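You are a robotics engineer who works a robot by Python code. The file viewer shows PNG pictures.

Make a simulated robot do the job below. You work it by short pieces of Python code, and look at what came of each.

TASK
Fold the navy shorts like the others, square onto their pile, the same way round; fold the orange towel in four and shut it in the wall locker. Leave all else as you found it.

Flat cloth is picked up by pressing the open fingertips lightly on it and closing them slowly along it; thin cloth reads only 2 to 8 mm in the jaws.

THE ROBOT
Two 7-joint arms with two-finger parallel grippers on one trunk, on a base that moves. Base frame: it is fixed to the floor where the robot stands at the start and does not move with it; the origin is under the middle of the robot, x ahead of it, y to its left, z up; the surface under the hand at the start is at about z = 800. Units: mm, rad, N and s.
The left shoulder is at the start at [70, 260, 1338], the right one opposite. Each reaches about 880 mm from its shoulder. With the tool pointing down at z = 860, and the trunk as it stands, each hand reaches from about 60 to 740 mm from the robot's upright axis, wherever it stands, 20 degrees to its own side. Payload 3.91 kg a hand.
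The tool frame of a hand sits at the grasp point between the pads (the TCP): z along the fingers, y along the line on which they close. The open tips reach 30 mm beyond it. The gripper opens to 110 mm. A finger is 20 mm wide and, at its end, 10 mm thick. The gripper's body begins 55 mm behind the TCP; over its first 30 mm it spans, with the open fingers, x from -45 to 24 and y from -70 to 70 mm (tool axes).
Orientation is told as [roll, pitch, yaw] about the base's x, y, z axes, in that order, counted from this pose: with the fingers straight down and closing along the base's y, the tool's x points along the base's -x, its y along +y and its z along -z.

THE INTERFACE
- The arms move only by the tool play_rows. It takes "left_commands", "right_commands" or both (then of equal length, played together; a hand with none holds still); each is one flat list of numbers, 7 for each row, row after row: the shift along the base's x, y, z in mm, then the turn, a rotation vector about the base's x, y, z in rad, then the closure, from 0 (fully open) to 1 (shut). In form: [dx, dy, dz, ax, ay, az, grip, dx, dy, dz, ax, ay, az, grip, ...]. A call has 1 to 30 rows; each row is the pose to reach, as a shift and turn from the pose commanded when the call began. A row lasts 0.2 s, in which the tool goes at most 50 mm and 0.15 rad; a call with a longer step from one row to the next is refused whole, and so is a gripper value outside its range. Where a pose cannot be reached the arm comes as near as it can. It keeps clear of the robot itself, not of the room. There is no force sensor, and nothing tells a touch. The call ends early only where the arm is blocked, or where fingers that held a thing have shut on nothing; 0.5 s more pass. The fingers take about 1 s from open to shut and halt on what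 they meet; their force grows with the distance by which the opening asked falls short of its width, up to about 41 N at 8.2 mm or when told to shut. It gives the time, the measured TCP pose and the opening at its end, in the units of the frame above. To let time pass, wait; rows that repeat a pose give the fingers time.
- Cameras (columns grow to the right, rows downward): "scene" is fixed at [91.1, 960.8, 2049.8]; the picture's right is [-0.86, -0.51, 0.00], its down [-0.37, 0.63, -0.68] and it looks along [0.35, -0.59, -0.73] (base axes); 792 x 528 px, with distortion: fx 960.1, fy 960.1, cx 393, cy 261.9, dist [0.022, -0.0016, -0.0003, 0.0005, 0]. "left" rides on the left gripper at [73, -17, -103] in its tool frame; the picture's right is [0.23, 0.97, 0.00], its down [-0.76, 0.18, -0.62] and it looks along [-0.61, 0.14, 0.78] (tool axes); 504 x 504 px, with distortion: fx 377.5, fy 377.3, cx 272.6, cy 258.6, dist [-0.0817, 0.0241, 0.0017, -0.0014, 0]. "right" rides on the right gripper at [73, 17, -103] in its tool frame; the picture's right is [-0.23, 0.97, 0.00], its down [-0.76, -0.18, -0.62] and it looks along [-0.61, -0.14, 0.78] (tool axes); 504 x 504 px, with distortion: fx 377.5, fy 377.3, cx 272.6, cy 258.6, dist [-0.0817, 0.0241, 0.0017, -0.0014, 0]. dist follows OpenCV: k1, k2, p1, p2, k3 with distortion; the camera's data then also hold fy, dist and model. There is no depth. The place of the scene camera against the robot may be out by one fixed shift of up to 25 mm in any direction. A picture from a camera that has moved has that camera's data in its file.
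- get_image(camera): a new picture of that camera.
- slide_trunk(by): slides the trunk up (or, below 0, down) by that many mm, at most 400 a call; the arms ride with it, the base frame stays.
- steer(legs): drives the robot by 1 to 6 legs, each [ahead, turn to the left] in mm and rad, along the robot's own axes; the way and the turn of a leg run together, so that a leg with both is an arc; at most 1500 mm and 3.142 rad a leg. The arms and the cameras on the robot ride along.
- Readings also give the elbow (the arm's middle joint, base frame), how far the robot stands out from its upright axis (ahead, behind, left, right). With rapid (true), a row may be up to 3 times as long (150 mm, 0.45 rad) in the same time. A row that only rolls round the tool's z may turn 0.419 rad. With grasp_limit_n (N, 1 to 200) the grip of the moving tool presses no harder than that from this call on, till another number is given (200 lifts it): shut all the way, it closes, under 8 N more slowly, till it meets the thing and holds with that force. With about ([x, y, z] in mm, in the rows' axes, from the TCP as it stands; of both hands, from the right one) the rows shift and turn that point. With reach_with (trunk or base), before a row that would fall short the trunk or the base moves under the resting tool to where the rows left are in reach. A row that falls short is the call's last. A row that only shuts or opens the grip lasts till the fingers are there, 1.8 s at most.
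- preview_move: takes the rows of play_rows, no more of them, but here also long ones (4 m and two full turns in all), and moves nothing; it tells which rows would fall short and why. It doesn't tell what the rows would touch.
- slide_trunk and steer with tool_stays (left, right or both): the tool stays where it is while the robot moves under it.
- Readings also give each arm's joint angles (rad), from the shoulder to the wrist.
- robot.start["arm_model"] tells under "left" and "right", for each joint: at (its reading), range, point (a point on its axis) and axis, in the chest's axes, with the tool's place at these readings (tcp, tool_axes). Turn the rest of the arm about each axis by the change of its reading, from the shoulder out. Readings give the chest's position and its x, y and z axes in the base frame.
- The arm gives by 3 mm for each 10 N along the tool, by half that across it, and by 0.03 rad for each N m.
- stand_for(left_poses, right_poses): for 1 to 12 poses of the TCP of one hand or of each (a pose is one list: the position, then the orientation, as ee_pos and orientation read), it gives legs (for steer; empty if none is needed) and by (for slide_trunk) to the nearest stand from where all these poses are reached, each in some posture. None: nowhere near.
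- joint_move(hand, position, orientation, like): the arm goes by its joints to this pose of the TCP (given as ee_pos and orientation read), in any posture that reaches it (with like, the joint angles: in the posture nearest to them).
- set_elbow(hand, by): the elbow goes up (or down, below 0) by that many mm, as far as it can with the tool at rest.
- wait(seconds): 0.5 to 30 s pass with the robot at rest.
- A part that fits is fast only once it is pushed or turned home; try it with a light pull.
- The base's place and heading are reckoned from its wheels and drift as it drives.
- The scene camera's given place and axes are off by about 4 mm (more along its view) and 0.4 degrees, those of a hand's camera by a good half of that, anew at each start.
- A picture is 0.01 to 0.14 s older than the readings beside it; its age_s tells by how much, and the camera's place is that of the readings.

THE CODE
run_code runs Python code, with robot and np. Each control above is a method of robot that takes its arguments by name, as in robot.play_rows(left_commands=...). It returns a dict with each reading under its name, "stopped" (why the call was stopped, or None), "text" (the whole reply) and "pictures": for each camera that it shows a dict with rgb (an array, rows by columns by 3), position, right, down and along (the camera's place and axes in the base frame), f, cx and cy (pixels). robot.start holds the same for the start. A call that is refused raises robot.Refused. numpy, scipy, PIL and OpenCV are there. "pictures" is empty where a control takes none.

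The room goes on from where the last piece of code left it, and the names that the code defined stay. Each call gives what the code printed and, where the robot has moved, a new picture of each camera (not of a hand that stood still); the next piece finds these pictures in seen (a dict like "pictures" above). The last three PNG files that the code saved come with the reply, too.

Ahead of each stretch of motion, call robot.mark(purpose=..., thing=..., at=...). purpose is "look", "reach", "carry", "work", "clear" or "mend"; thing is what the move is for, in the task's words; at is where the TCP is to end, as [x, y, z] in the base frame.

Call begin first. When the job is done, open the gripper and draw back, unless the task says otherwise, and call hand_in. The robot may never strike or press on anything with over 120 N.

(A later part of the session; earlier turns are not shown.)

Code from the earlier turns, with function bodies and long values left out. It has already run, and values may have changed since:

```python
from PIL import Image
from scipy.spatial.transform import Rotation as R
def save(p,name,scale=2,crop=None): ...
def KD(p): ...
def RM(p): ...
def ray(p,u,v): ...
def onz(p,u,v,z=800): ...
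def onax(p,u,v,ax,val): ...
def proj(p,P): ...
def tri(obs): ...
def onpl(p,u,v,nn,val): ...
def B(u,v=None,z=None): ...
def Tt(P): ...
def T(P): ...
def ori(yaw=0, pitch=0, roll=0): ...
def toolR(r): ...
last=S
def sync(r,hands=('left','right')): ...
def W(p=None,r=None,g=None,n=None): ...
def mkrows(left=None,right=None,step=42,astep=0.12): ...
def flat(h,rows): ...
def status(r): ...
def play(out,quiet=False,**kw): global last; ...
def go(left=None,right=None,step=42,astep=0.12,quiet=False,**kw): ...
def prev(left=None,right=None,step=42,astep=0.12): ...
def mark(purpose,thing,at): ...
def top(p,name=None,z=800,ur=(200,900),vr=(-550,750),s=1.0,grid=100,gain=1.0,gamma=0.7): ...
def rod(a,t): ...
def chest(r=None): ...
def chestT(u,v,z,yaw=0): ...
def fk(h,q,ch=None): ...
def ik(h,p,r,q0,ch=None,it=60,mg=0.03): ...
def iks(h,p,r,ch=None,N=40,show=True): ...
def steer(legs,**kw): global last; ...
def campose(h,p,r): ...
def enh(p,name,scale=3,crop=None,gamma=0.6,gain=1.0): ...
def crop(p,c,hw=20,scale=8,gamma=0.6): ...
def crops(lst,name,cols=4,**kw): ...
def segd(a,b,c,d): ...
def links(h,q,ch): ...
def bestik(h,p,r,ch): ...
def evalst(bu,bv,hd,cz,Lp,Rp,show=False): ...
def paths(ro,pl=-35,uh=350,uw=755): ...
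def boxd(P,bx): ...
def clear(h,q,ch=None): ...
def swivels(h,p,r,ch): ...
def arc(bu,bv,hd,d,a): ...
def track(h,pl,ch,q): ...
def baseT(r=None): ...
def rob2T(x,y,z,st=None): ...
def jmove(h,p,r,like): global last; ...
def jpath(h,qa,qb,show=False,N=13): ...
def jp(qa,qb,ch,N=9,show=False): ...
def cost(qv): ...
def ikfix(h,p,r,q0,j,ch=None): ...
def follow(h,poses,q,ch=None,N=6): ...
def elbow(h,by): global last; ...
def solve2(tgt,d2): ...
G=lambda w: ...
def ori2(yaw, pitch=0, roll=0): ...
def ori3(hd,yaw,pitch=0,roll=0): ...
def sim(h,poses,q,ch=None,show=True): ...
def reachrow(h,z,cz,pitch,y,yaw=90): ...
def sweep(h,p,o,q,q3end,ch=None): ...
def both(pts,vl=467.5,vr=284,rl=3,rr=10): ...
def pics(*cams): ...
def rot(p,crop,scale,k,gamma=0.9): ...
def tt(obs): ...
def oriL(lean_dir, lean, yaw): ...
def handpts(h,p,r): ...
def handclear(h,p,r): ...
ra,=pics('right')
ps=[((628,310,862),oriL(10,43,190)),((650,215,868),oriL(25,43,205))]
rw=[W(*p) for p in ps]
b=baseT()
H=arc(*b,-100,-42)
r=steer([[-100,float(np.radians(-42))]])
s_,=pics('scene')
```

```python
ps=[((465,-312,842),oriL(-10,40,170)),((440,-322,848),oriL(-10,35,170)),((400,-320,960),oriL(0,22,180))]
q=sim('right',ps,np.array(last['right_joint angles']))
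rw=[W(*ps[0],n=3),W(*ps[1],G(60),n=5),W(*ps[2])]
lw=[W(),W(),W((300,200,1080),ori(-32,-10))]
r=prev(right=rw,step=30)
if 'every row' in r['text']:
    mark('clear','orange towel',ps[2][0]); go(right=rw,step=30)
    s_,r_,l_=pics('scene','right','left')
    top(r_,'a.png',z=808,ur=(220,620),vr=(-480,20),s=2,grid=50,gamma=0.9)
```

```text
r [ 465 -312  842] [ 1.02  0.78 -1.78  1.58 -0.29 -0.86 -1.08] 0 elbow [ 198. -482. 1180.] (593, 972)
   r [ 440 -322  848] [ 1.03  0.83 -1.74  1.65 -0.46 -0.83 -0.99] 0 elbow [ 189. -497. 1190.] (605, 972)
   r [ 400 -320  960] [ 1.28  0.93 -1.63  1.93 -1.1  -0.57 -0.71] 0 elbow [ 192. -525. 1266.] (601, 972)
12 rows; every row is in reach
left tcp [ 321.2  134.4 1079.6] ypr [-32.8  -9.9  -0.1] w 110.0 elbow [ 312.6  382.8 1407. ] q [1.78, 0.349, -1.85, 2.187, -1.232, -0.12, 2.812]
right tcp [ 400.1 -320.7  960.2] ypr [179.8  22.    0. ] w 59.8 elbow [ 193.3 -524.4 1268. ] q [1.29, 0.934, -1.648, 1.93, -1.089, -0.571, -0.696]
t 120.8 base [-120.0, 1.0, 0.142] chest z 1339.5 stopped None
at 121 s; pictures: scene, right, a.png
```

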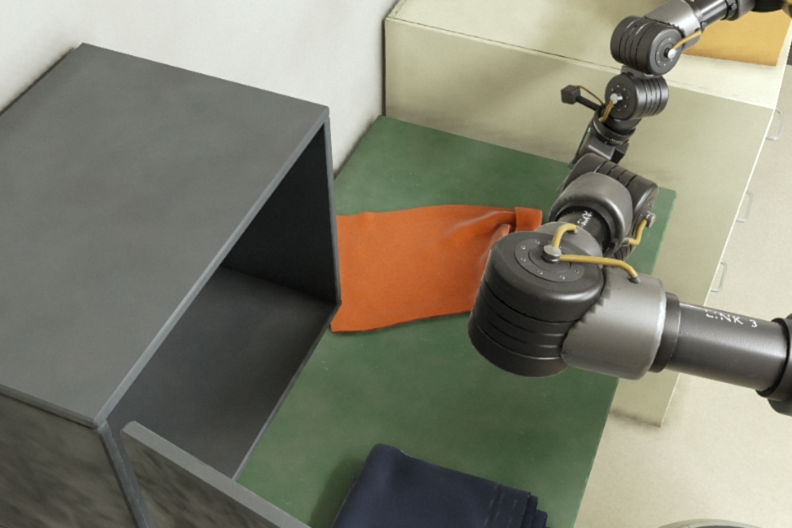

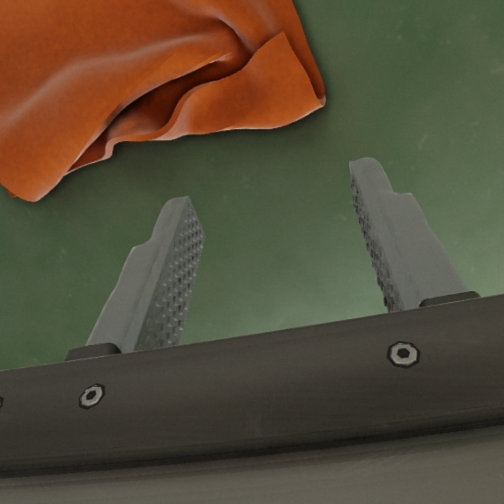

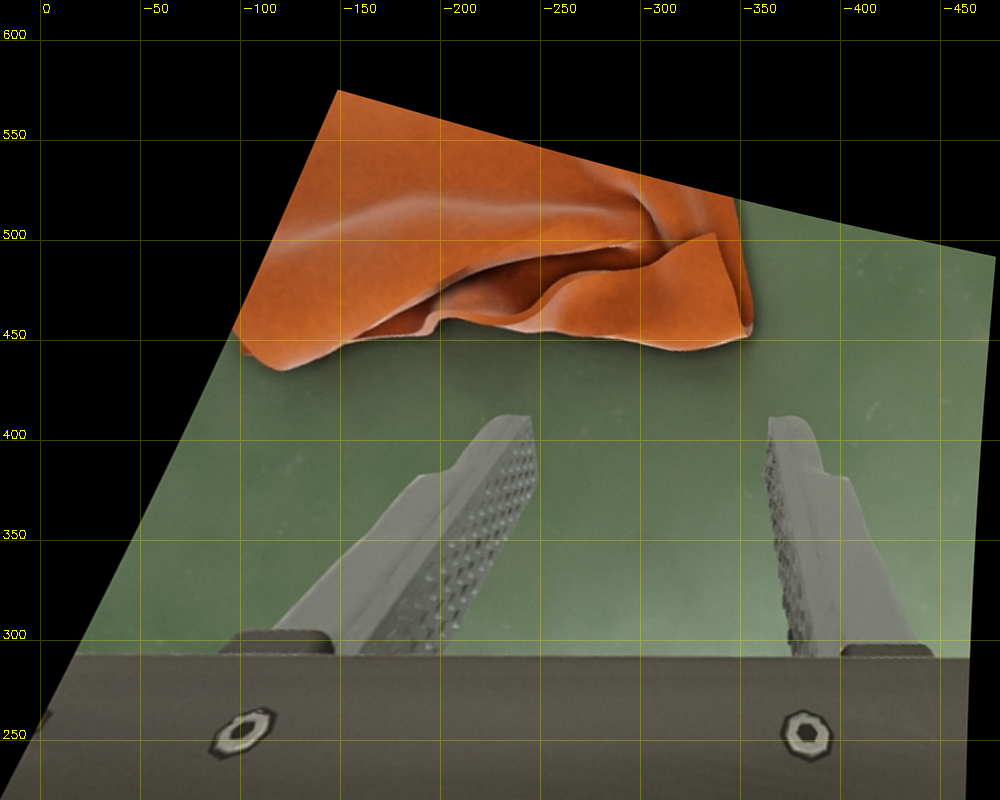

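```python
P16=dict(scene=s_,right=r_,left=l_)
enh(r_,'a.png',4,(0,0,340,220),0.7,1.3)
enh(l_,'b.png',5,(60,150,330,330),0.9,1.0)
enh(s_,'c.png',8,(440,180,570,280),0.7,1.2)
```

```text
at 121 s; pictures: a.png, b.png, c.png
```

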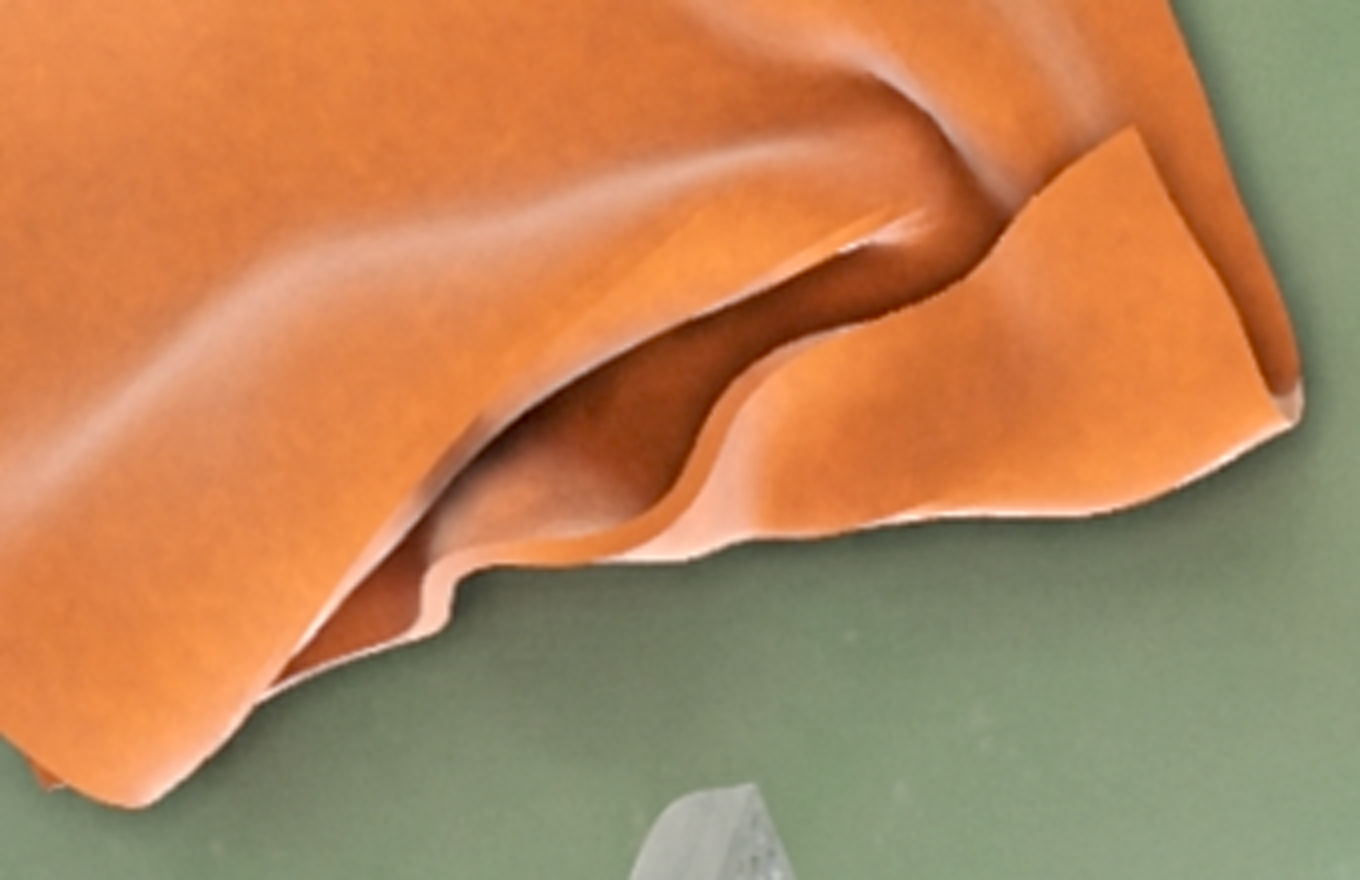

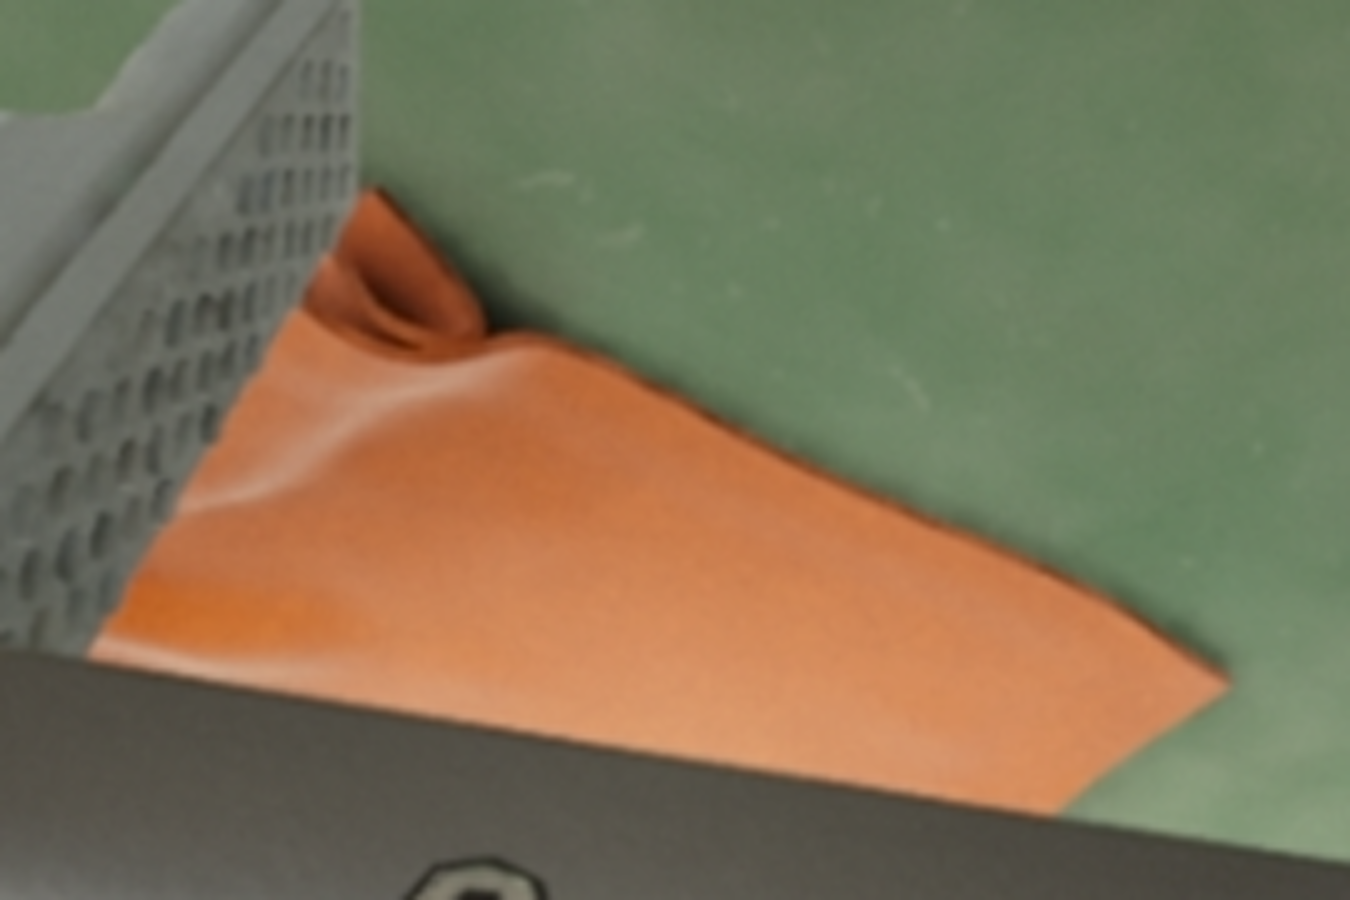

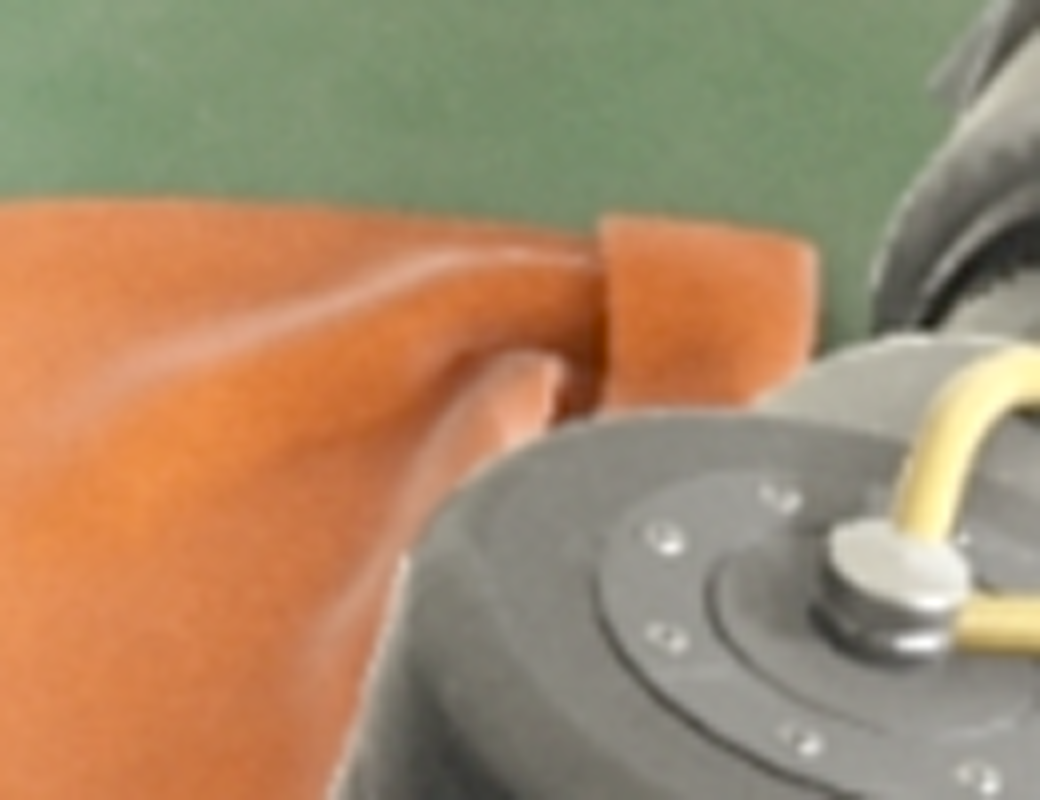

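```python
ps=[((452,-243,885),ori2(90,-5))]
q=sim('right',ps,np.array(last['right_joint angles']))
rw=[W(*ps[0],G(30))]
r=prev(right=rw)
if 'every row' in r['text']:
    mark('reach','orange towel',(454,-243,838)); go(right=rw)
    r2,=pics('right'); enh(r2,'a.png',3,(100,0,504,330),0.7,1.3)
```

```text
r [ 452 -243  885] [ 1.16  0.53 -1.48  1.31 -1.28 -0.37  0.7 ] 0 elbow [ 268. -404. 1205.] (504, 905)
14 rows; every row is in reach
left tcp [ 320.9  134.5 1079.8] ypr [-32.8 -10.   -0.1] w 110.0 elbow [ 312.6  382.8 1407. ] q [1.78, 0.349, -1.85, 2.187, -1.232, -0.12, 2.812]
right tcp [ 452.1 -243.   885. ] ypr [89.8  0.  -5.1] w 28.8 elbow [ 268.4 -404.  1207. ] q [1.166, 0.531, -1.496, 1.309, -1.276, -0.358, 0.714]
t 124.3 base [-120.0, 1.0, 0.142] chest z 1339.4 stopped None
at 124 s; pictures: scene, right, a.png
```

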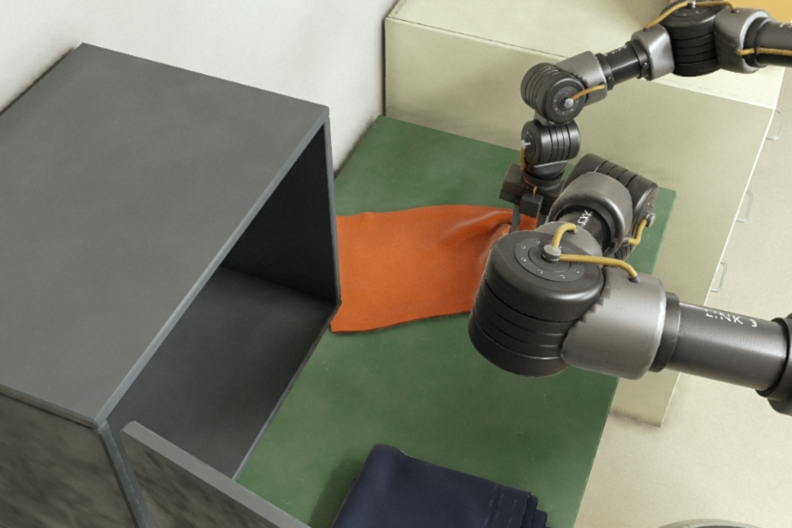

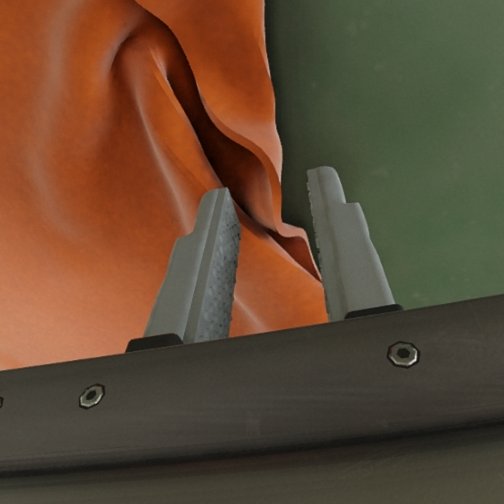

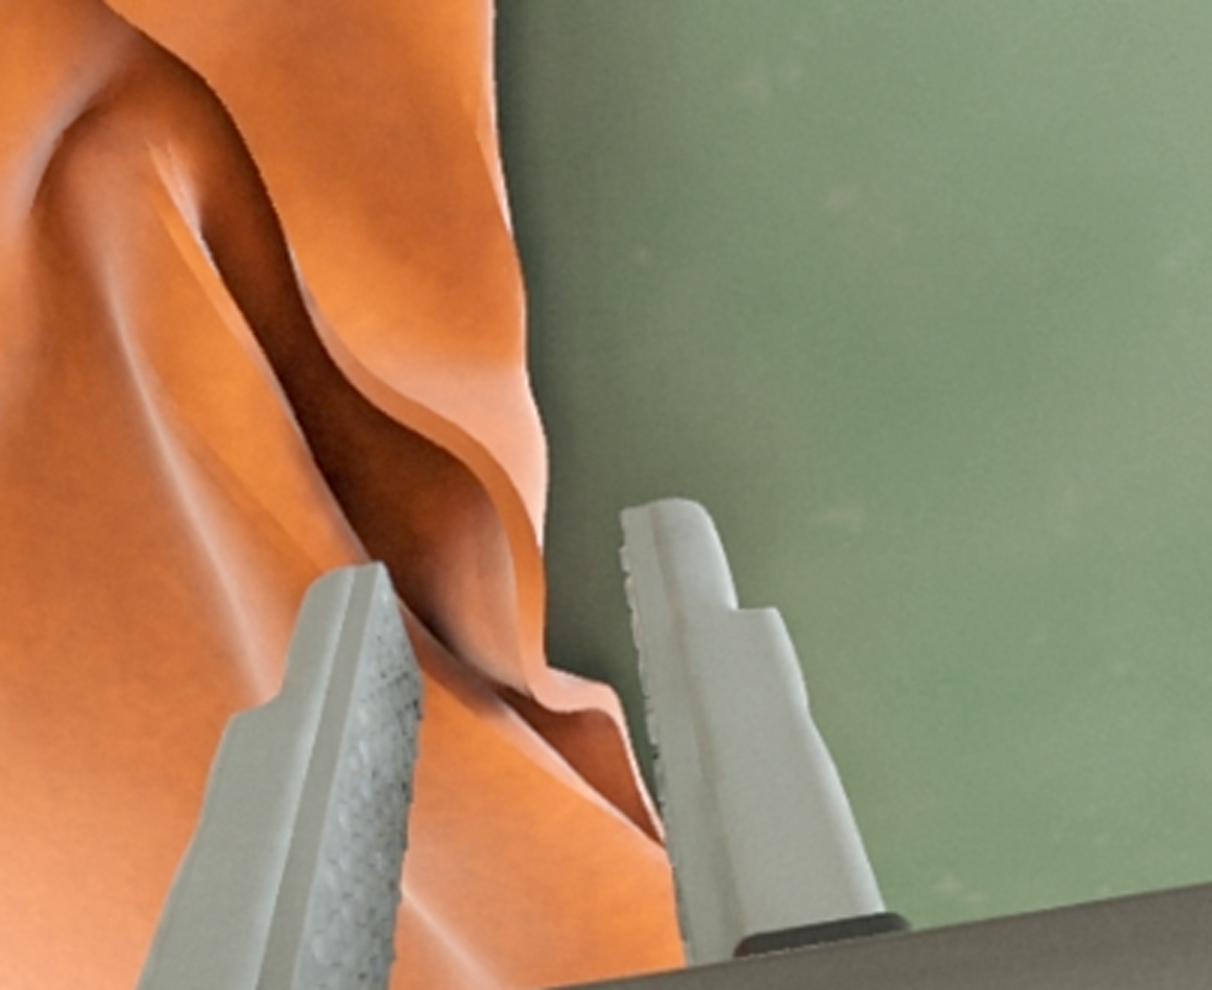

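```python
def curve3(pa,A,pb,Bc):
    Bc=np.array(Bc,float); t=np.linspace(0,len(Bc)-1,120); Bd=np.stack([np.interp(t,np.arange(len(Bc)),Bc[:,i]) for i in (0,1)],1)
    for a in A:
        res=[tri([(pa,*a),(pb,*b)]) for b in Bd]; k=int(np.argmin([r[1][0] for r in res])); print(np.round(a),T(res[k][0]),round(res[k][1][0],1))
Ea=np.array([(443,625),(445,580),(540,552),(620,540),(680,495),(715,420),(770,360)])/4
Eb=np.array([(612,692),(548,692),(528,610),(515,520),(470,450),(390,400),(330,340),(300,280),(270,190)])/3+[100,0]
curve3(r_,Ea,r2,Eb)
print('pleat'); curve3(r_,np.array([(430,505),(500,425),(600,365),(720,305)])/4,r2,np.array([(660,840),(520,720),(420,620),(350,520),(290,410),(240,310),(200,235)])/3+[100,0])
```

```text
[111. 156.] [ 452.1 -201.1  819.9] 0.1
[111. 145.] [ 458.3 -207.8  827.6] 0.1
[135. 138.] [ 457.8 -230.1  836.8] 0.1
[155. 135.] [ 456.1 -244.7  839.2] 0.1
[170. 124.] [ 462.  -252.5  827.2] 0.1
[179. 105.] [ 473.6 -258.6  817.4] 0.0
[192.  90.] [ 480.6 -270.3  817.3] 0.1
pleat
[108. 126.] [ 472.  -205.8  820.7] 0.1
[125. 106.] [ 483.  -219.3  813.3] 0.2
[150.  91.] [ 486.9 -242.1  818.7] 0.2
[180.  76.] [ 491.3 -264.2  816.6] 0.0
at 124 s; pictures: none, as the robot has not moved
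```

```python
mark('reach','orange towel',(449,-232,843))
go(right=[W((448,-233,872),ori2(90,-5),n=1),W((449,-232,843),n=3),W((452,-232,843),g=1,n=3),W(n=2)])
if last['right_width']>1:
    mark('work','orange towel',(295,-150,862))
    go(right=[W((400,-225,865),ori2(90,-12)),W((295,-150,862),ori2(90,-15))],step=25)
s_,r_,l_=pics('scene','right','left')
top(s_,'a.png',z=805,ur=(220,880),vr=(-520,420),s=1.5,grid=50,gamma=0.9)
```

```text
left tcp [ 321.   134.6 1079.7] ypr [-32.8 -10.   -0.1] w 110.0 elbow [ 312.6  382.8 1407. ] q [1.78, 0.349, -1.85, 2.187, -1.232, -0.12, 2.812]
right tcp [ 451.8 -232.1  843.3] ypr [89.8  0.  -4.9] w 3.2 elbow [ 267.2 -384.6 1184. ] q [1.107, 0.475, -1.52, 1.199, -1.185, -0.37, 0.641]
t 131.0 base [-120.0, 1.0, 0.142] chest z 1339.4 stopped None
left tcp [ 321.   134.  1079.8] ypr [-32.8  -9.9  -0.1] w 110.0 elbow [ 312.6  382.8 1407. ] q [1.782, 0.349, -1.85, 2.187, -1.232, -0.119, 2.813]
right tcp [ 294.7 -150.8  862.1] ypr [ 90.1  -0.2 -14.9] w 3.2 elbow [ 271.1 -379.1 1186. ] q [1.147, 0.457, -1.847, 1.965, -1.241, -0.785, 1.457]
t 133.5 base [-120.0, 1.0, 0.142] chest z 1338.9 stopped None
at 133 s; pictures: scene, right, a.png
```

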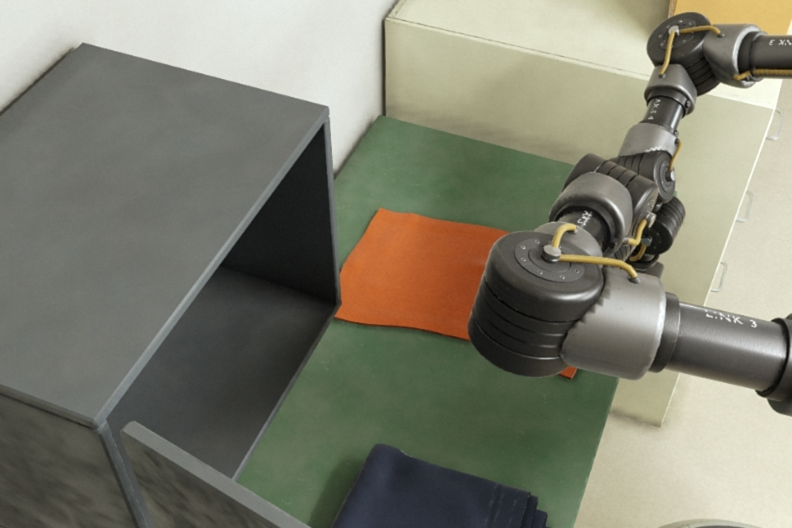

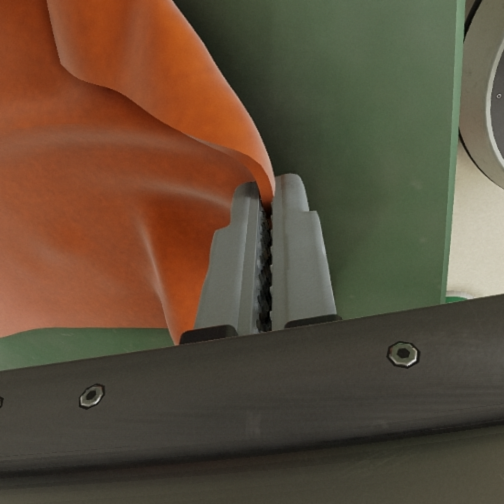

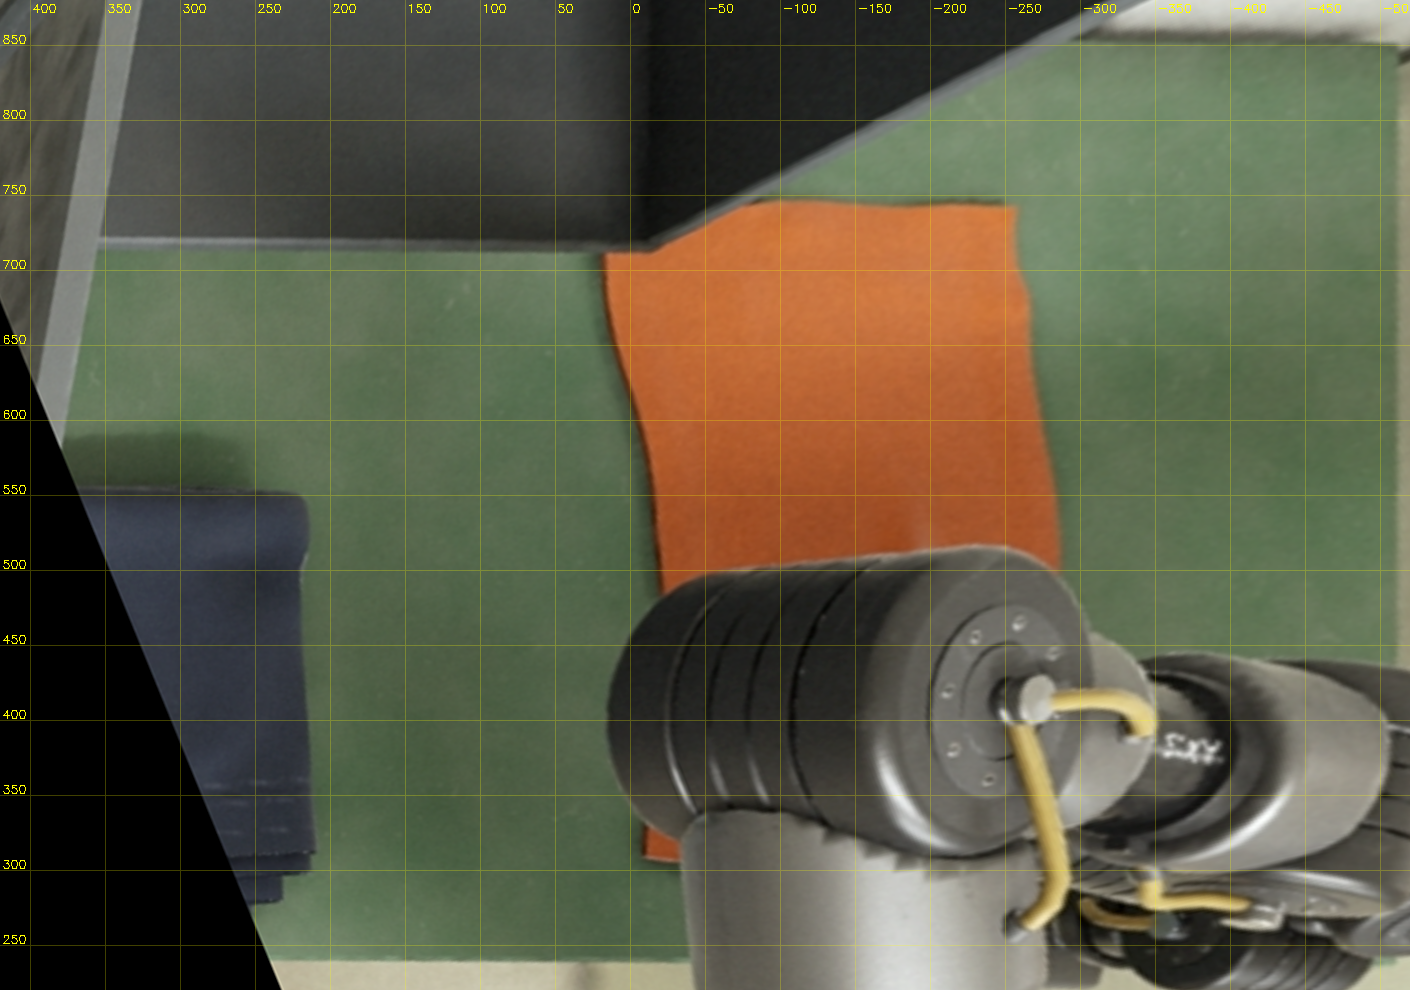

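```python
for uv in ((262,185),(215,145),(150,110),(80,80),(62,65),(48,0),(180,0),(240,100)):
    print(uv,[T(onz(r_,*uv,z)).tolist() for z in (808,820,835)])
top(r_,'a.png',z=812,ur=(220,480),vr=(-320,40),s=3,grid=50,gamma=0.9)
```

```text
(262, 185) [[316.2, -143.5, 808.0], [311.0, -150.1, 820.0], [304.5, -158.2, 835.0]]
(215, 145) [[333.2, -165.9, 808.0], [326.6, -170.6, 820.0], [318.4, -176.5, 835.0]]
(150, 110) [[358.8, -186.2, 808.0], [350.2, -189.3, 820.0], [339.4, -193.1, 835.0]]
(80, 80) [[388.0, -205.0, 808.0], [377.0, -206.6, 820.0], [363.2, -208.5, 835.0]]
(62, 65) [[393.6, -212.7, 808.0], [382.1, -213.7, 820.0], [367.8, -214.8, 835.0]]
(48, 0) [[384.3, -236.3, 808.0], [373.6, -235.3, 820.0], [360.2, -234.1, 835.0]]
(180, 0) [[327.6, -222.9, 808.0], [321.5, -223.0, 820.0], [313.8, -223.2, 835.0]]
(240, 100) [[315.4, -183.6, 808.0], [310.3, -186.9, 820.0], [303.9, -191.0, 835.0]]
at 133 s; pictures: a.png
```

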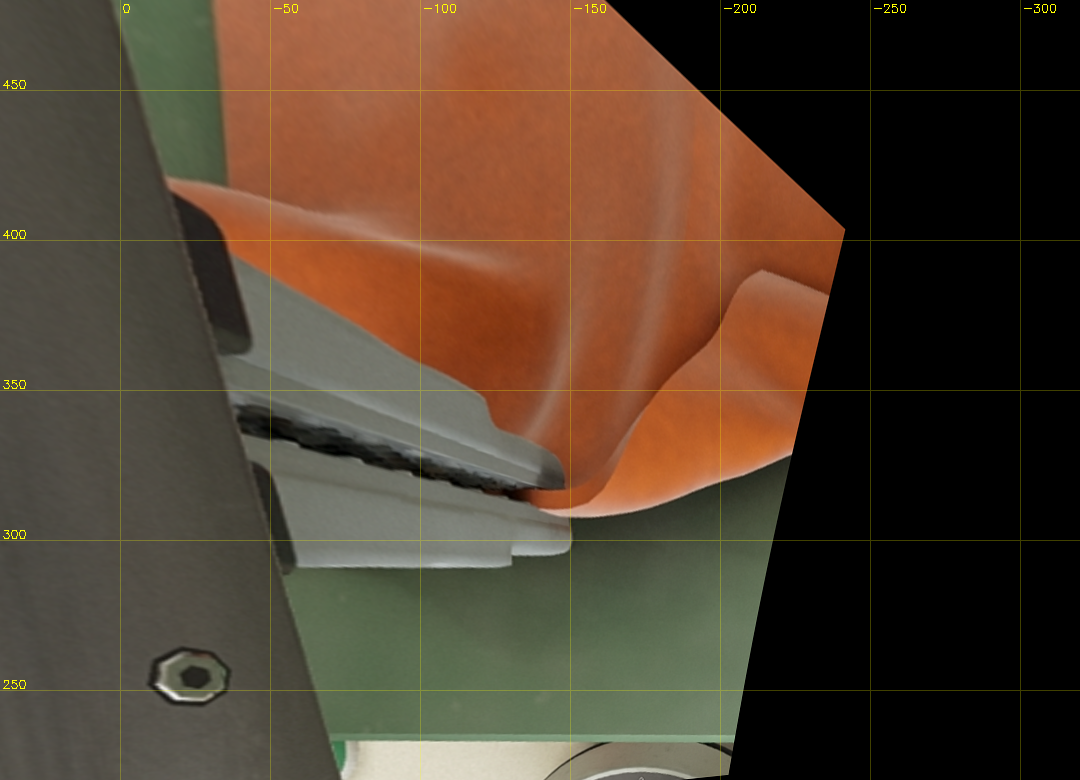

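```python
rw=[W((303,-150,846),ori2(90,0),n=2),W((274,-160,842),ori2(90,3),G(70),n=4),W((281,-205,841),n=3),W((278,-255,841),n=3),W((252,-290,846),n=2),W((280,-300,910),ori2(90,0))]
r=prev(right=rw,step=25)
if 'every row' in r['text']:
    mark('work','orange towel',(252,-290,846)); go(right=rw,step=25)
s_,r_,l_=pics('scene','right','left')
top(r_,'a.png',z=806,ur=(200,480),vr=(-380,20),s=3,grid=50,gamma=0.9)
```

```text
18 rows; every row is in reach
left tcp [ 321.   134.7 1079.7] ypr [-32.8  -9.9  -0.1] w 110.0 elbow [ 312.6  382.8 1407. ] q [1.782, 0.349, -1.848, 2.187, -1.232, -0.117, 2.813]
right tcp [ 279.6 -300.7  910.6] ypr [90.1 -0.1  0.1] w 70.0 elbow [ 205.5 -510.  1254. ] q [1.272, 0.873, -1.789, 2.028, -1.244, -0.365, 1.114]
t 137.5 base [-120.0, 1.0, 0.142] chest z 1338.4 stopped None
at 138 s; pictures: scene, right, a.png
```

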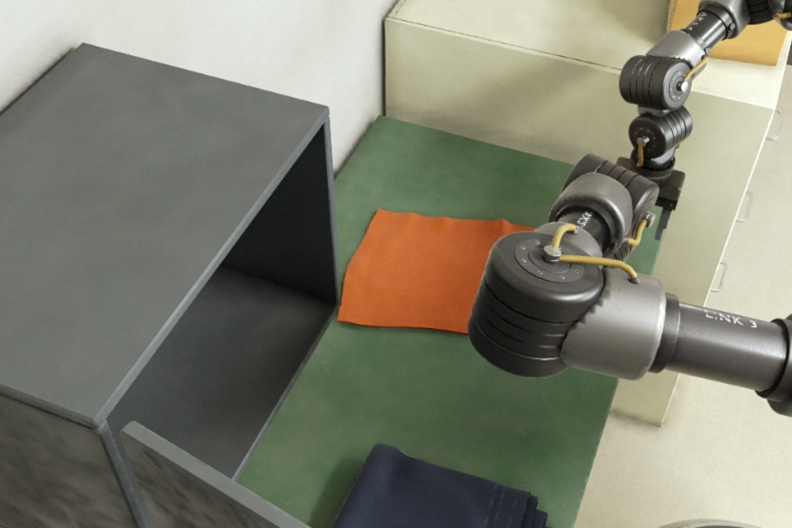

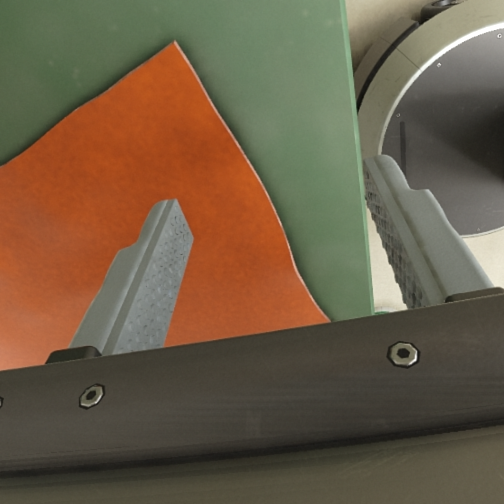

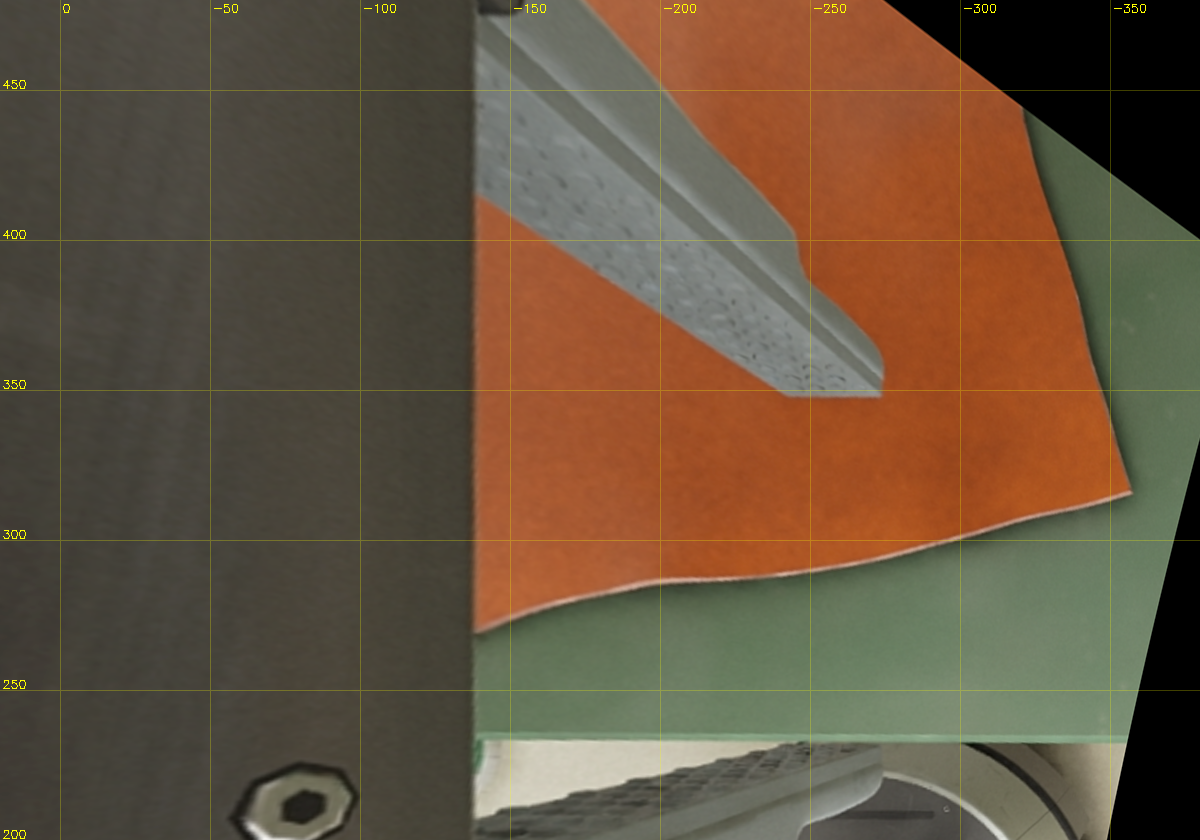

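```python
top(s_,'a.png',z=805,ur=(220,880),vr=(-450,150),s=1.5,grid=50,gamma=0.9)
b=baseT(); Hs=arc(*b,60,-20); print(Hs)
def ride_back(p,o,st,b=None):
    b=b or baseT(); Rg=R.from_euler('z',np.radians(b[2]-st[2])); P=Rg.apply(B(p)-B(st[0],st[1],0))+B(b[0],b[1],0); return tuple(Tt(P)),Rg*o
AX=12
pl=((285,-95,930),ori3(AX,-90,0,0)); pr=((325,-335,915),ori3(AX,90,0,0))
ch=chestT(Hs[0],Hs[1],1338,Hs[2])
ql=sim('left',[ride_back(*pl,Hs)],np.array(last['left_joint angles'])); qr=sim('right',[ride_back(*pr,Hs)],np.array(last['right_joint angles']))
sim('left',[((282,-102,832),ori3(AX,-90,-3)),((255,-95,1095),ori3(AX,-90,0)),((400,-62,960),ori3(AX,-90,0)),((490,-35,838),ori3(AX,-90,0))],ql,ch)
sim('right',[((330,-335,832),ori3(AX,90,-3)),((305,-335,1095),ori3(AX,90,0)),((450,-302,960),ori3(AX,90,0)),((540,-275,838),ori3(AX,90,-8))],qr,ch)
lw=[W(*ride_back(*pl,Hs),G(42))]; rw=[W(*ride_back(*pr,Hs),G(42))]
r=prev(left=lw,right=rw)
```

```text
(np.float64(-59.83864683998702), np.float64(7.786202679111243), np.float64(-20.171887338539246))
   l [241.  40. 930.] [ 1.47 -0.04 -2.01  1.92 -1.19 -0.24  2.5 ] 0 elbow [ 326.  238. 1286.] (235, 443)
   r [ 360. -172.  915.] [ 1.34  0.47 -1.79  1.73 -1.28 -0.25  0.68] 0 elbow [ 293. -384. 1252.] (457, 844)
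   l [ 282 -102  832] [ 1.28 -0.1  -2.15  1.67 -1.09 -0.38  2.34] 0 elbow [ 405.   47. 1214.] (249, 486)
   l [ 255  -95 1095] [ 1.79 -0.04 -1.7   2.21 -1.33  0.09  2.81] 0 elbow [ 426.   58. 1415.] (227, 486)
   l [400 -62 960] [ 1.54  0.2  -1.96  1.8  -1.2  -0.12  2.14] 0 elbow [ 465.  144. 1315.] (136, 486)
   l [490 -35 838] [ 1.34  0.21 -2.09  1.29 -0.97 -0.07  1.68] 0 elbow [ 454.  154. 1239.] (138, 486)
   r [ 330 -335  832] [ 1.19  0.44 -1.84  1.54 -1.08 -0.35  0.49] 0 elbow [ 178. -498. 1200.] (637, 1002)
   r [ 305 -335 1095] [ 1.74  0.53 -1.73  2.05 -1.44  0.09  0.96] 0 elbow [ 177. -531. 1390.] (630, 1002)
   r [ 450 -302  960] [ 1.5   0.15 -1.89  1.21 -1.24  0.05  0.51] 0 elbow [ 260. -418. 1302.] (551, 956)
   r [ 540 -275  838] [ 1.22 -0.28 -2.54  0.28 -0.71  0.58  0.5 ] 2 elbow [ 265. -260. 1190.] (501, 906)
5 rows; every row is in reach
at 138 s; pictures: scene, a.png
```

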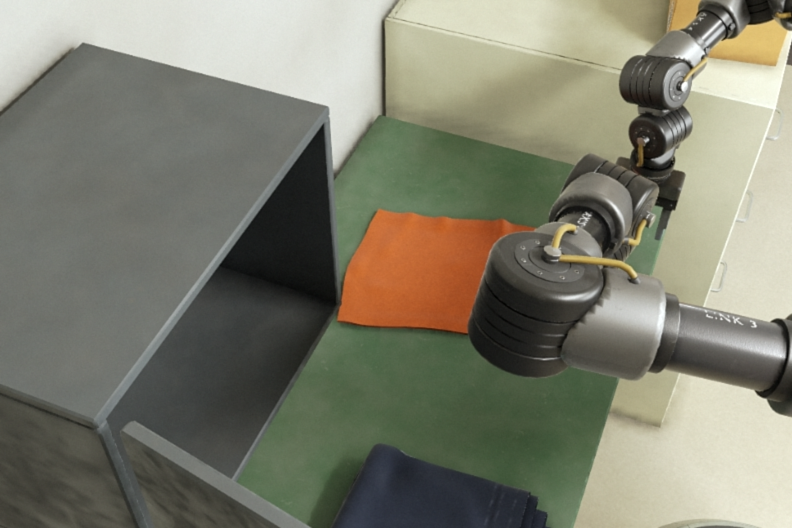

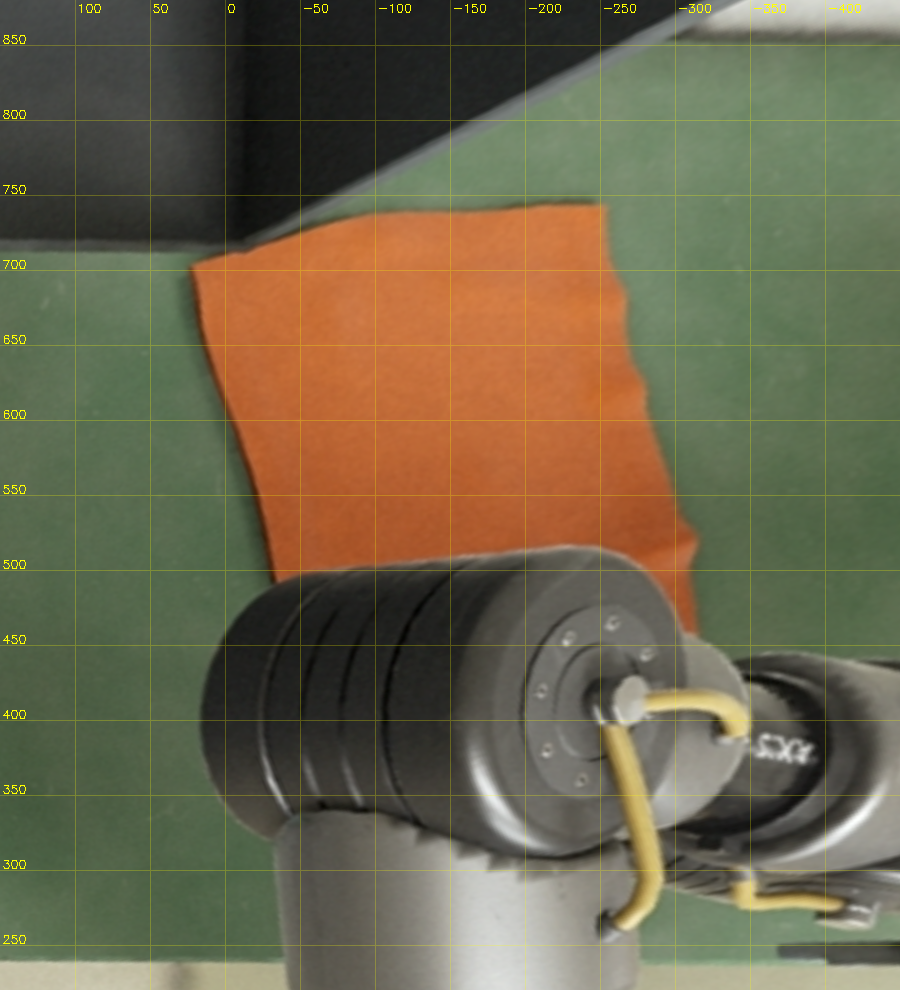

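```python
Hs=arc(*b,78,-19); print(Hs)
lw=[W(*ride_back(*pl,Hs),G(42))]; rw=[W(*ride_back(*pr,Hs),G(42))]
r=prev(left=lw,right=rw)
if 'every row' in r['text']:
    mark('reach','orange towel',pl[0]); go(left=lw,right=rw,quiet=True)
    r=steer([[78,float(np.radians(-19))]]); print(clear('left',last['left_joint angles']))
    l_,r_=pics('left','right')
    a=top(l_,z=805,ur=(210,420),vr=(-220,0),s=3.4,grid=20,gamma=0.9); c=top(r_,z=805,ur=(210,420),vr=(-420,-200),s=3.4,grid=20,gamma=0.9)
    Image.fromarray(np.hstack([a,c])).save('a.png')
```

```text
(np.float64(-42.05673507595023), np.float64(5.284113143326534), np.float64(-19.17188733853925))
5 rows; every row is in reach
left tcp [285.2 -95.1 930.3] ypr [-78.2  -0.1   0.2] w 41.8 elbow [ 443.2   52.5 1282. ] q [1.45, -0.084, -2.005, 1.943, -1.218, -0.265, 2.548]
right tcp [ 325.1 -334.8  915.3] ypr [ 1.019e+02  0.000e+00 -1.000e-01] w 42.0 elbow [ 207.8 -521.5 1261. ] q [1.368, 0.511, -1.857, 1.826, -1.236, -0.267, 0.754]
t 141.2 base [-42.5, 1.3, -0.193] chest z 1339.2 stopped None
base T [-41.9   7.4   0. ] -19.365973475421825
(221, 480)
at 141 s; pictures: scene, right, left, a.png
```

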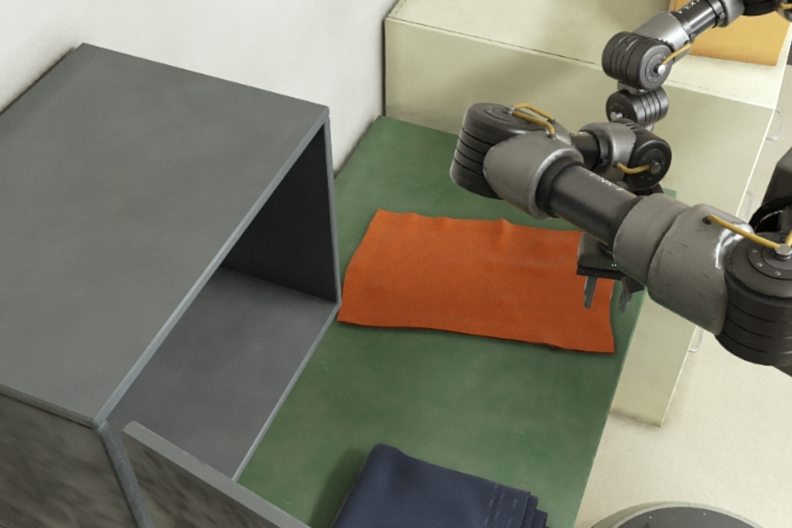

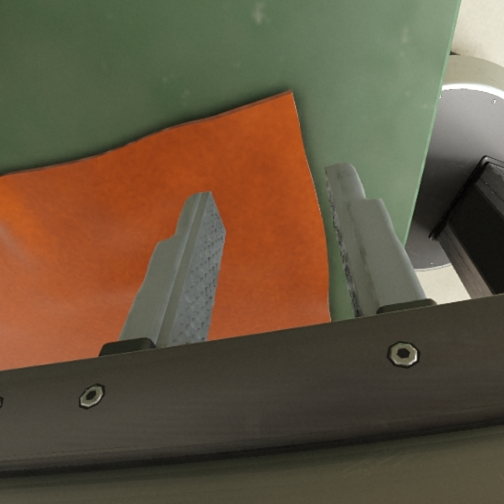

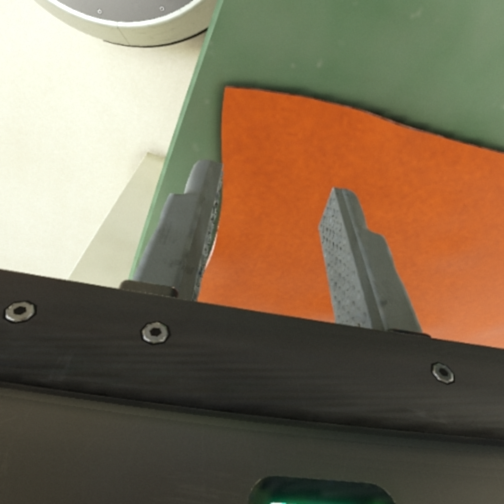

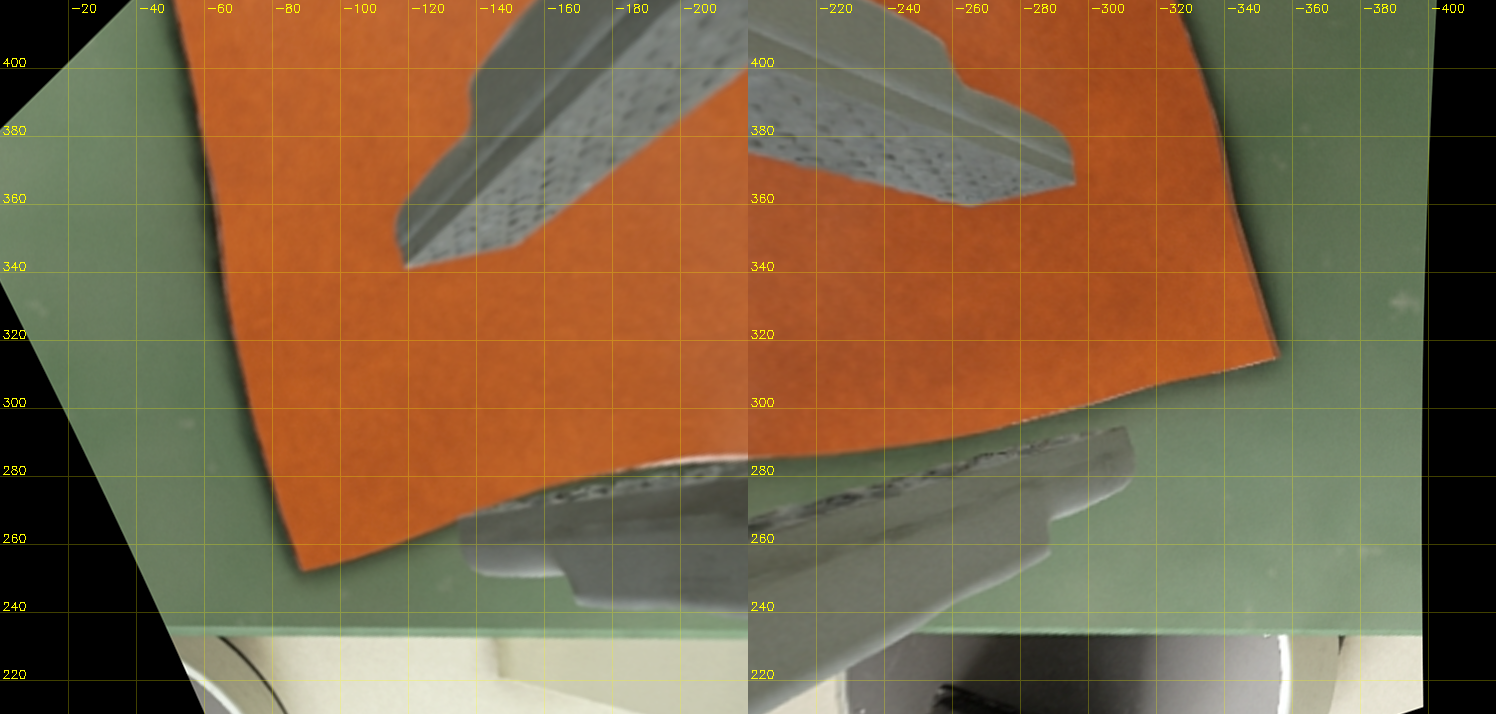

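```python
AX=14; av=np.array([np.cos(np.radians(AX)),np.sin(np.radians(AX)),0]); lv=np.array([-av[1],av[0],0]); Z=np.array([0,0,1.])
cl=np.array([252,-88,0.])+15.4*av-17*lv; cr=np.array([315,-356,0.])+15.4*av+17*lv
oL=lambda t:ori3(AX,-90,t); oR=lambda t:ori3(AX,90,t)
lw=[W(cl+865*Z,oL(-3)),W(cl+830*Z,n=3),W(cl+13*av+830*Z,oL(-6),G(15),n=5),W(cl+18*av+830.5*Z,g=1,n=2),W(n=2)]
rw=[W(cr+865*Z,oR(-3)),W(cr+830*Z,n=3),W(cr+13*av+830*Z,oR(-6),G(15),n=5),W(cr+18*av+830.5*Z,g=1,n=2),W(n=2)]
r=prev(left=lw,right=rw)
if 'every row' in r['text']:
    mark('reach','orange towel',cl+830*Z); go(left=lw[:2],right=rw[:2])
    mark('work','orange towel',cl+18*av+880*Z); go(left=lw[2:],right=rw[2:])
    go(left=[W(cl+14*av+885*Z,oL(-3),n=3)],right=[W(cr+14*av+885*Z,oR(-3),n=3)])
```

```text
14 rows; every row is in reach
left tcp [ 270.5 -101.3  831.9] ypr [-76.   -0.1   3.3] w 42.0 elbow [ 410.8   38.  1203. ] q [1.237, -0.155, -2.138, 1.693, -1.145, -0.426, 2.449]
right tcp [ 326.  -336.5  832. ] ypr [ 1.042e+02  1.000e-01 -3.200e+00] w 42.0 elbow [ 193.  -512.3 1205. ] q [1.201, 0.501, -1.894, 1.651, -1.037, -0.389, 0.515]
t 142.6 base [-42.5, 1.3, -0.193] chest z 1339.4 stopped None
left tcp [286.4 -97.3 832.2] ypr [-76.2  -0.3   6. ] w 4.4 elbow [ 413.1   39.7 1206. ] q [1.25, -0.15, -2.15, 1.689, -1.162, -0.447, 2.447]
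right tcp [ 342.1 -332.1  832.5] ypr [ 1.041e+02 -1.000e-01 -6.200e+00] w 4.4 elbow [ 193.1 -511.4 1204. ] q [1.196, 0.497, -1.88, 1.634, -0.993, -0.405, 0.482]
t 144.5 base [-42.5, 1.3, -0.193] chest z 1339.1 stopped None
left tcp [284.9 -98.  884.8] ypr [-76.1   0.2   3.2] w 4.2 elbow [ 428.9   44.5 1241. ] q [1.342, -0.119, -2.053, 1.829, -1.236, -0.363, 2.532]
right tcp [ 339.7 -333.3  884.7] ypr [104.2  -0.2  -3.1] w 4.2 elbow [ 204.4 -517.  1240. ] q [1.307, 0.503, -1.866, 1.744, -1.143, -0.328, 0.621]
t 145.6 base [-42.5, 1.3, -0.193] chest z 1339.0 stopped None
at 146 s; pictures: scene, right, left
```

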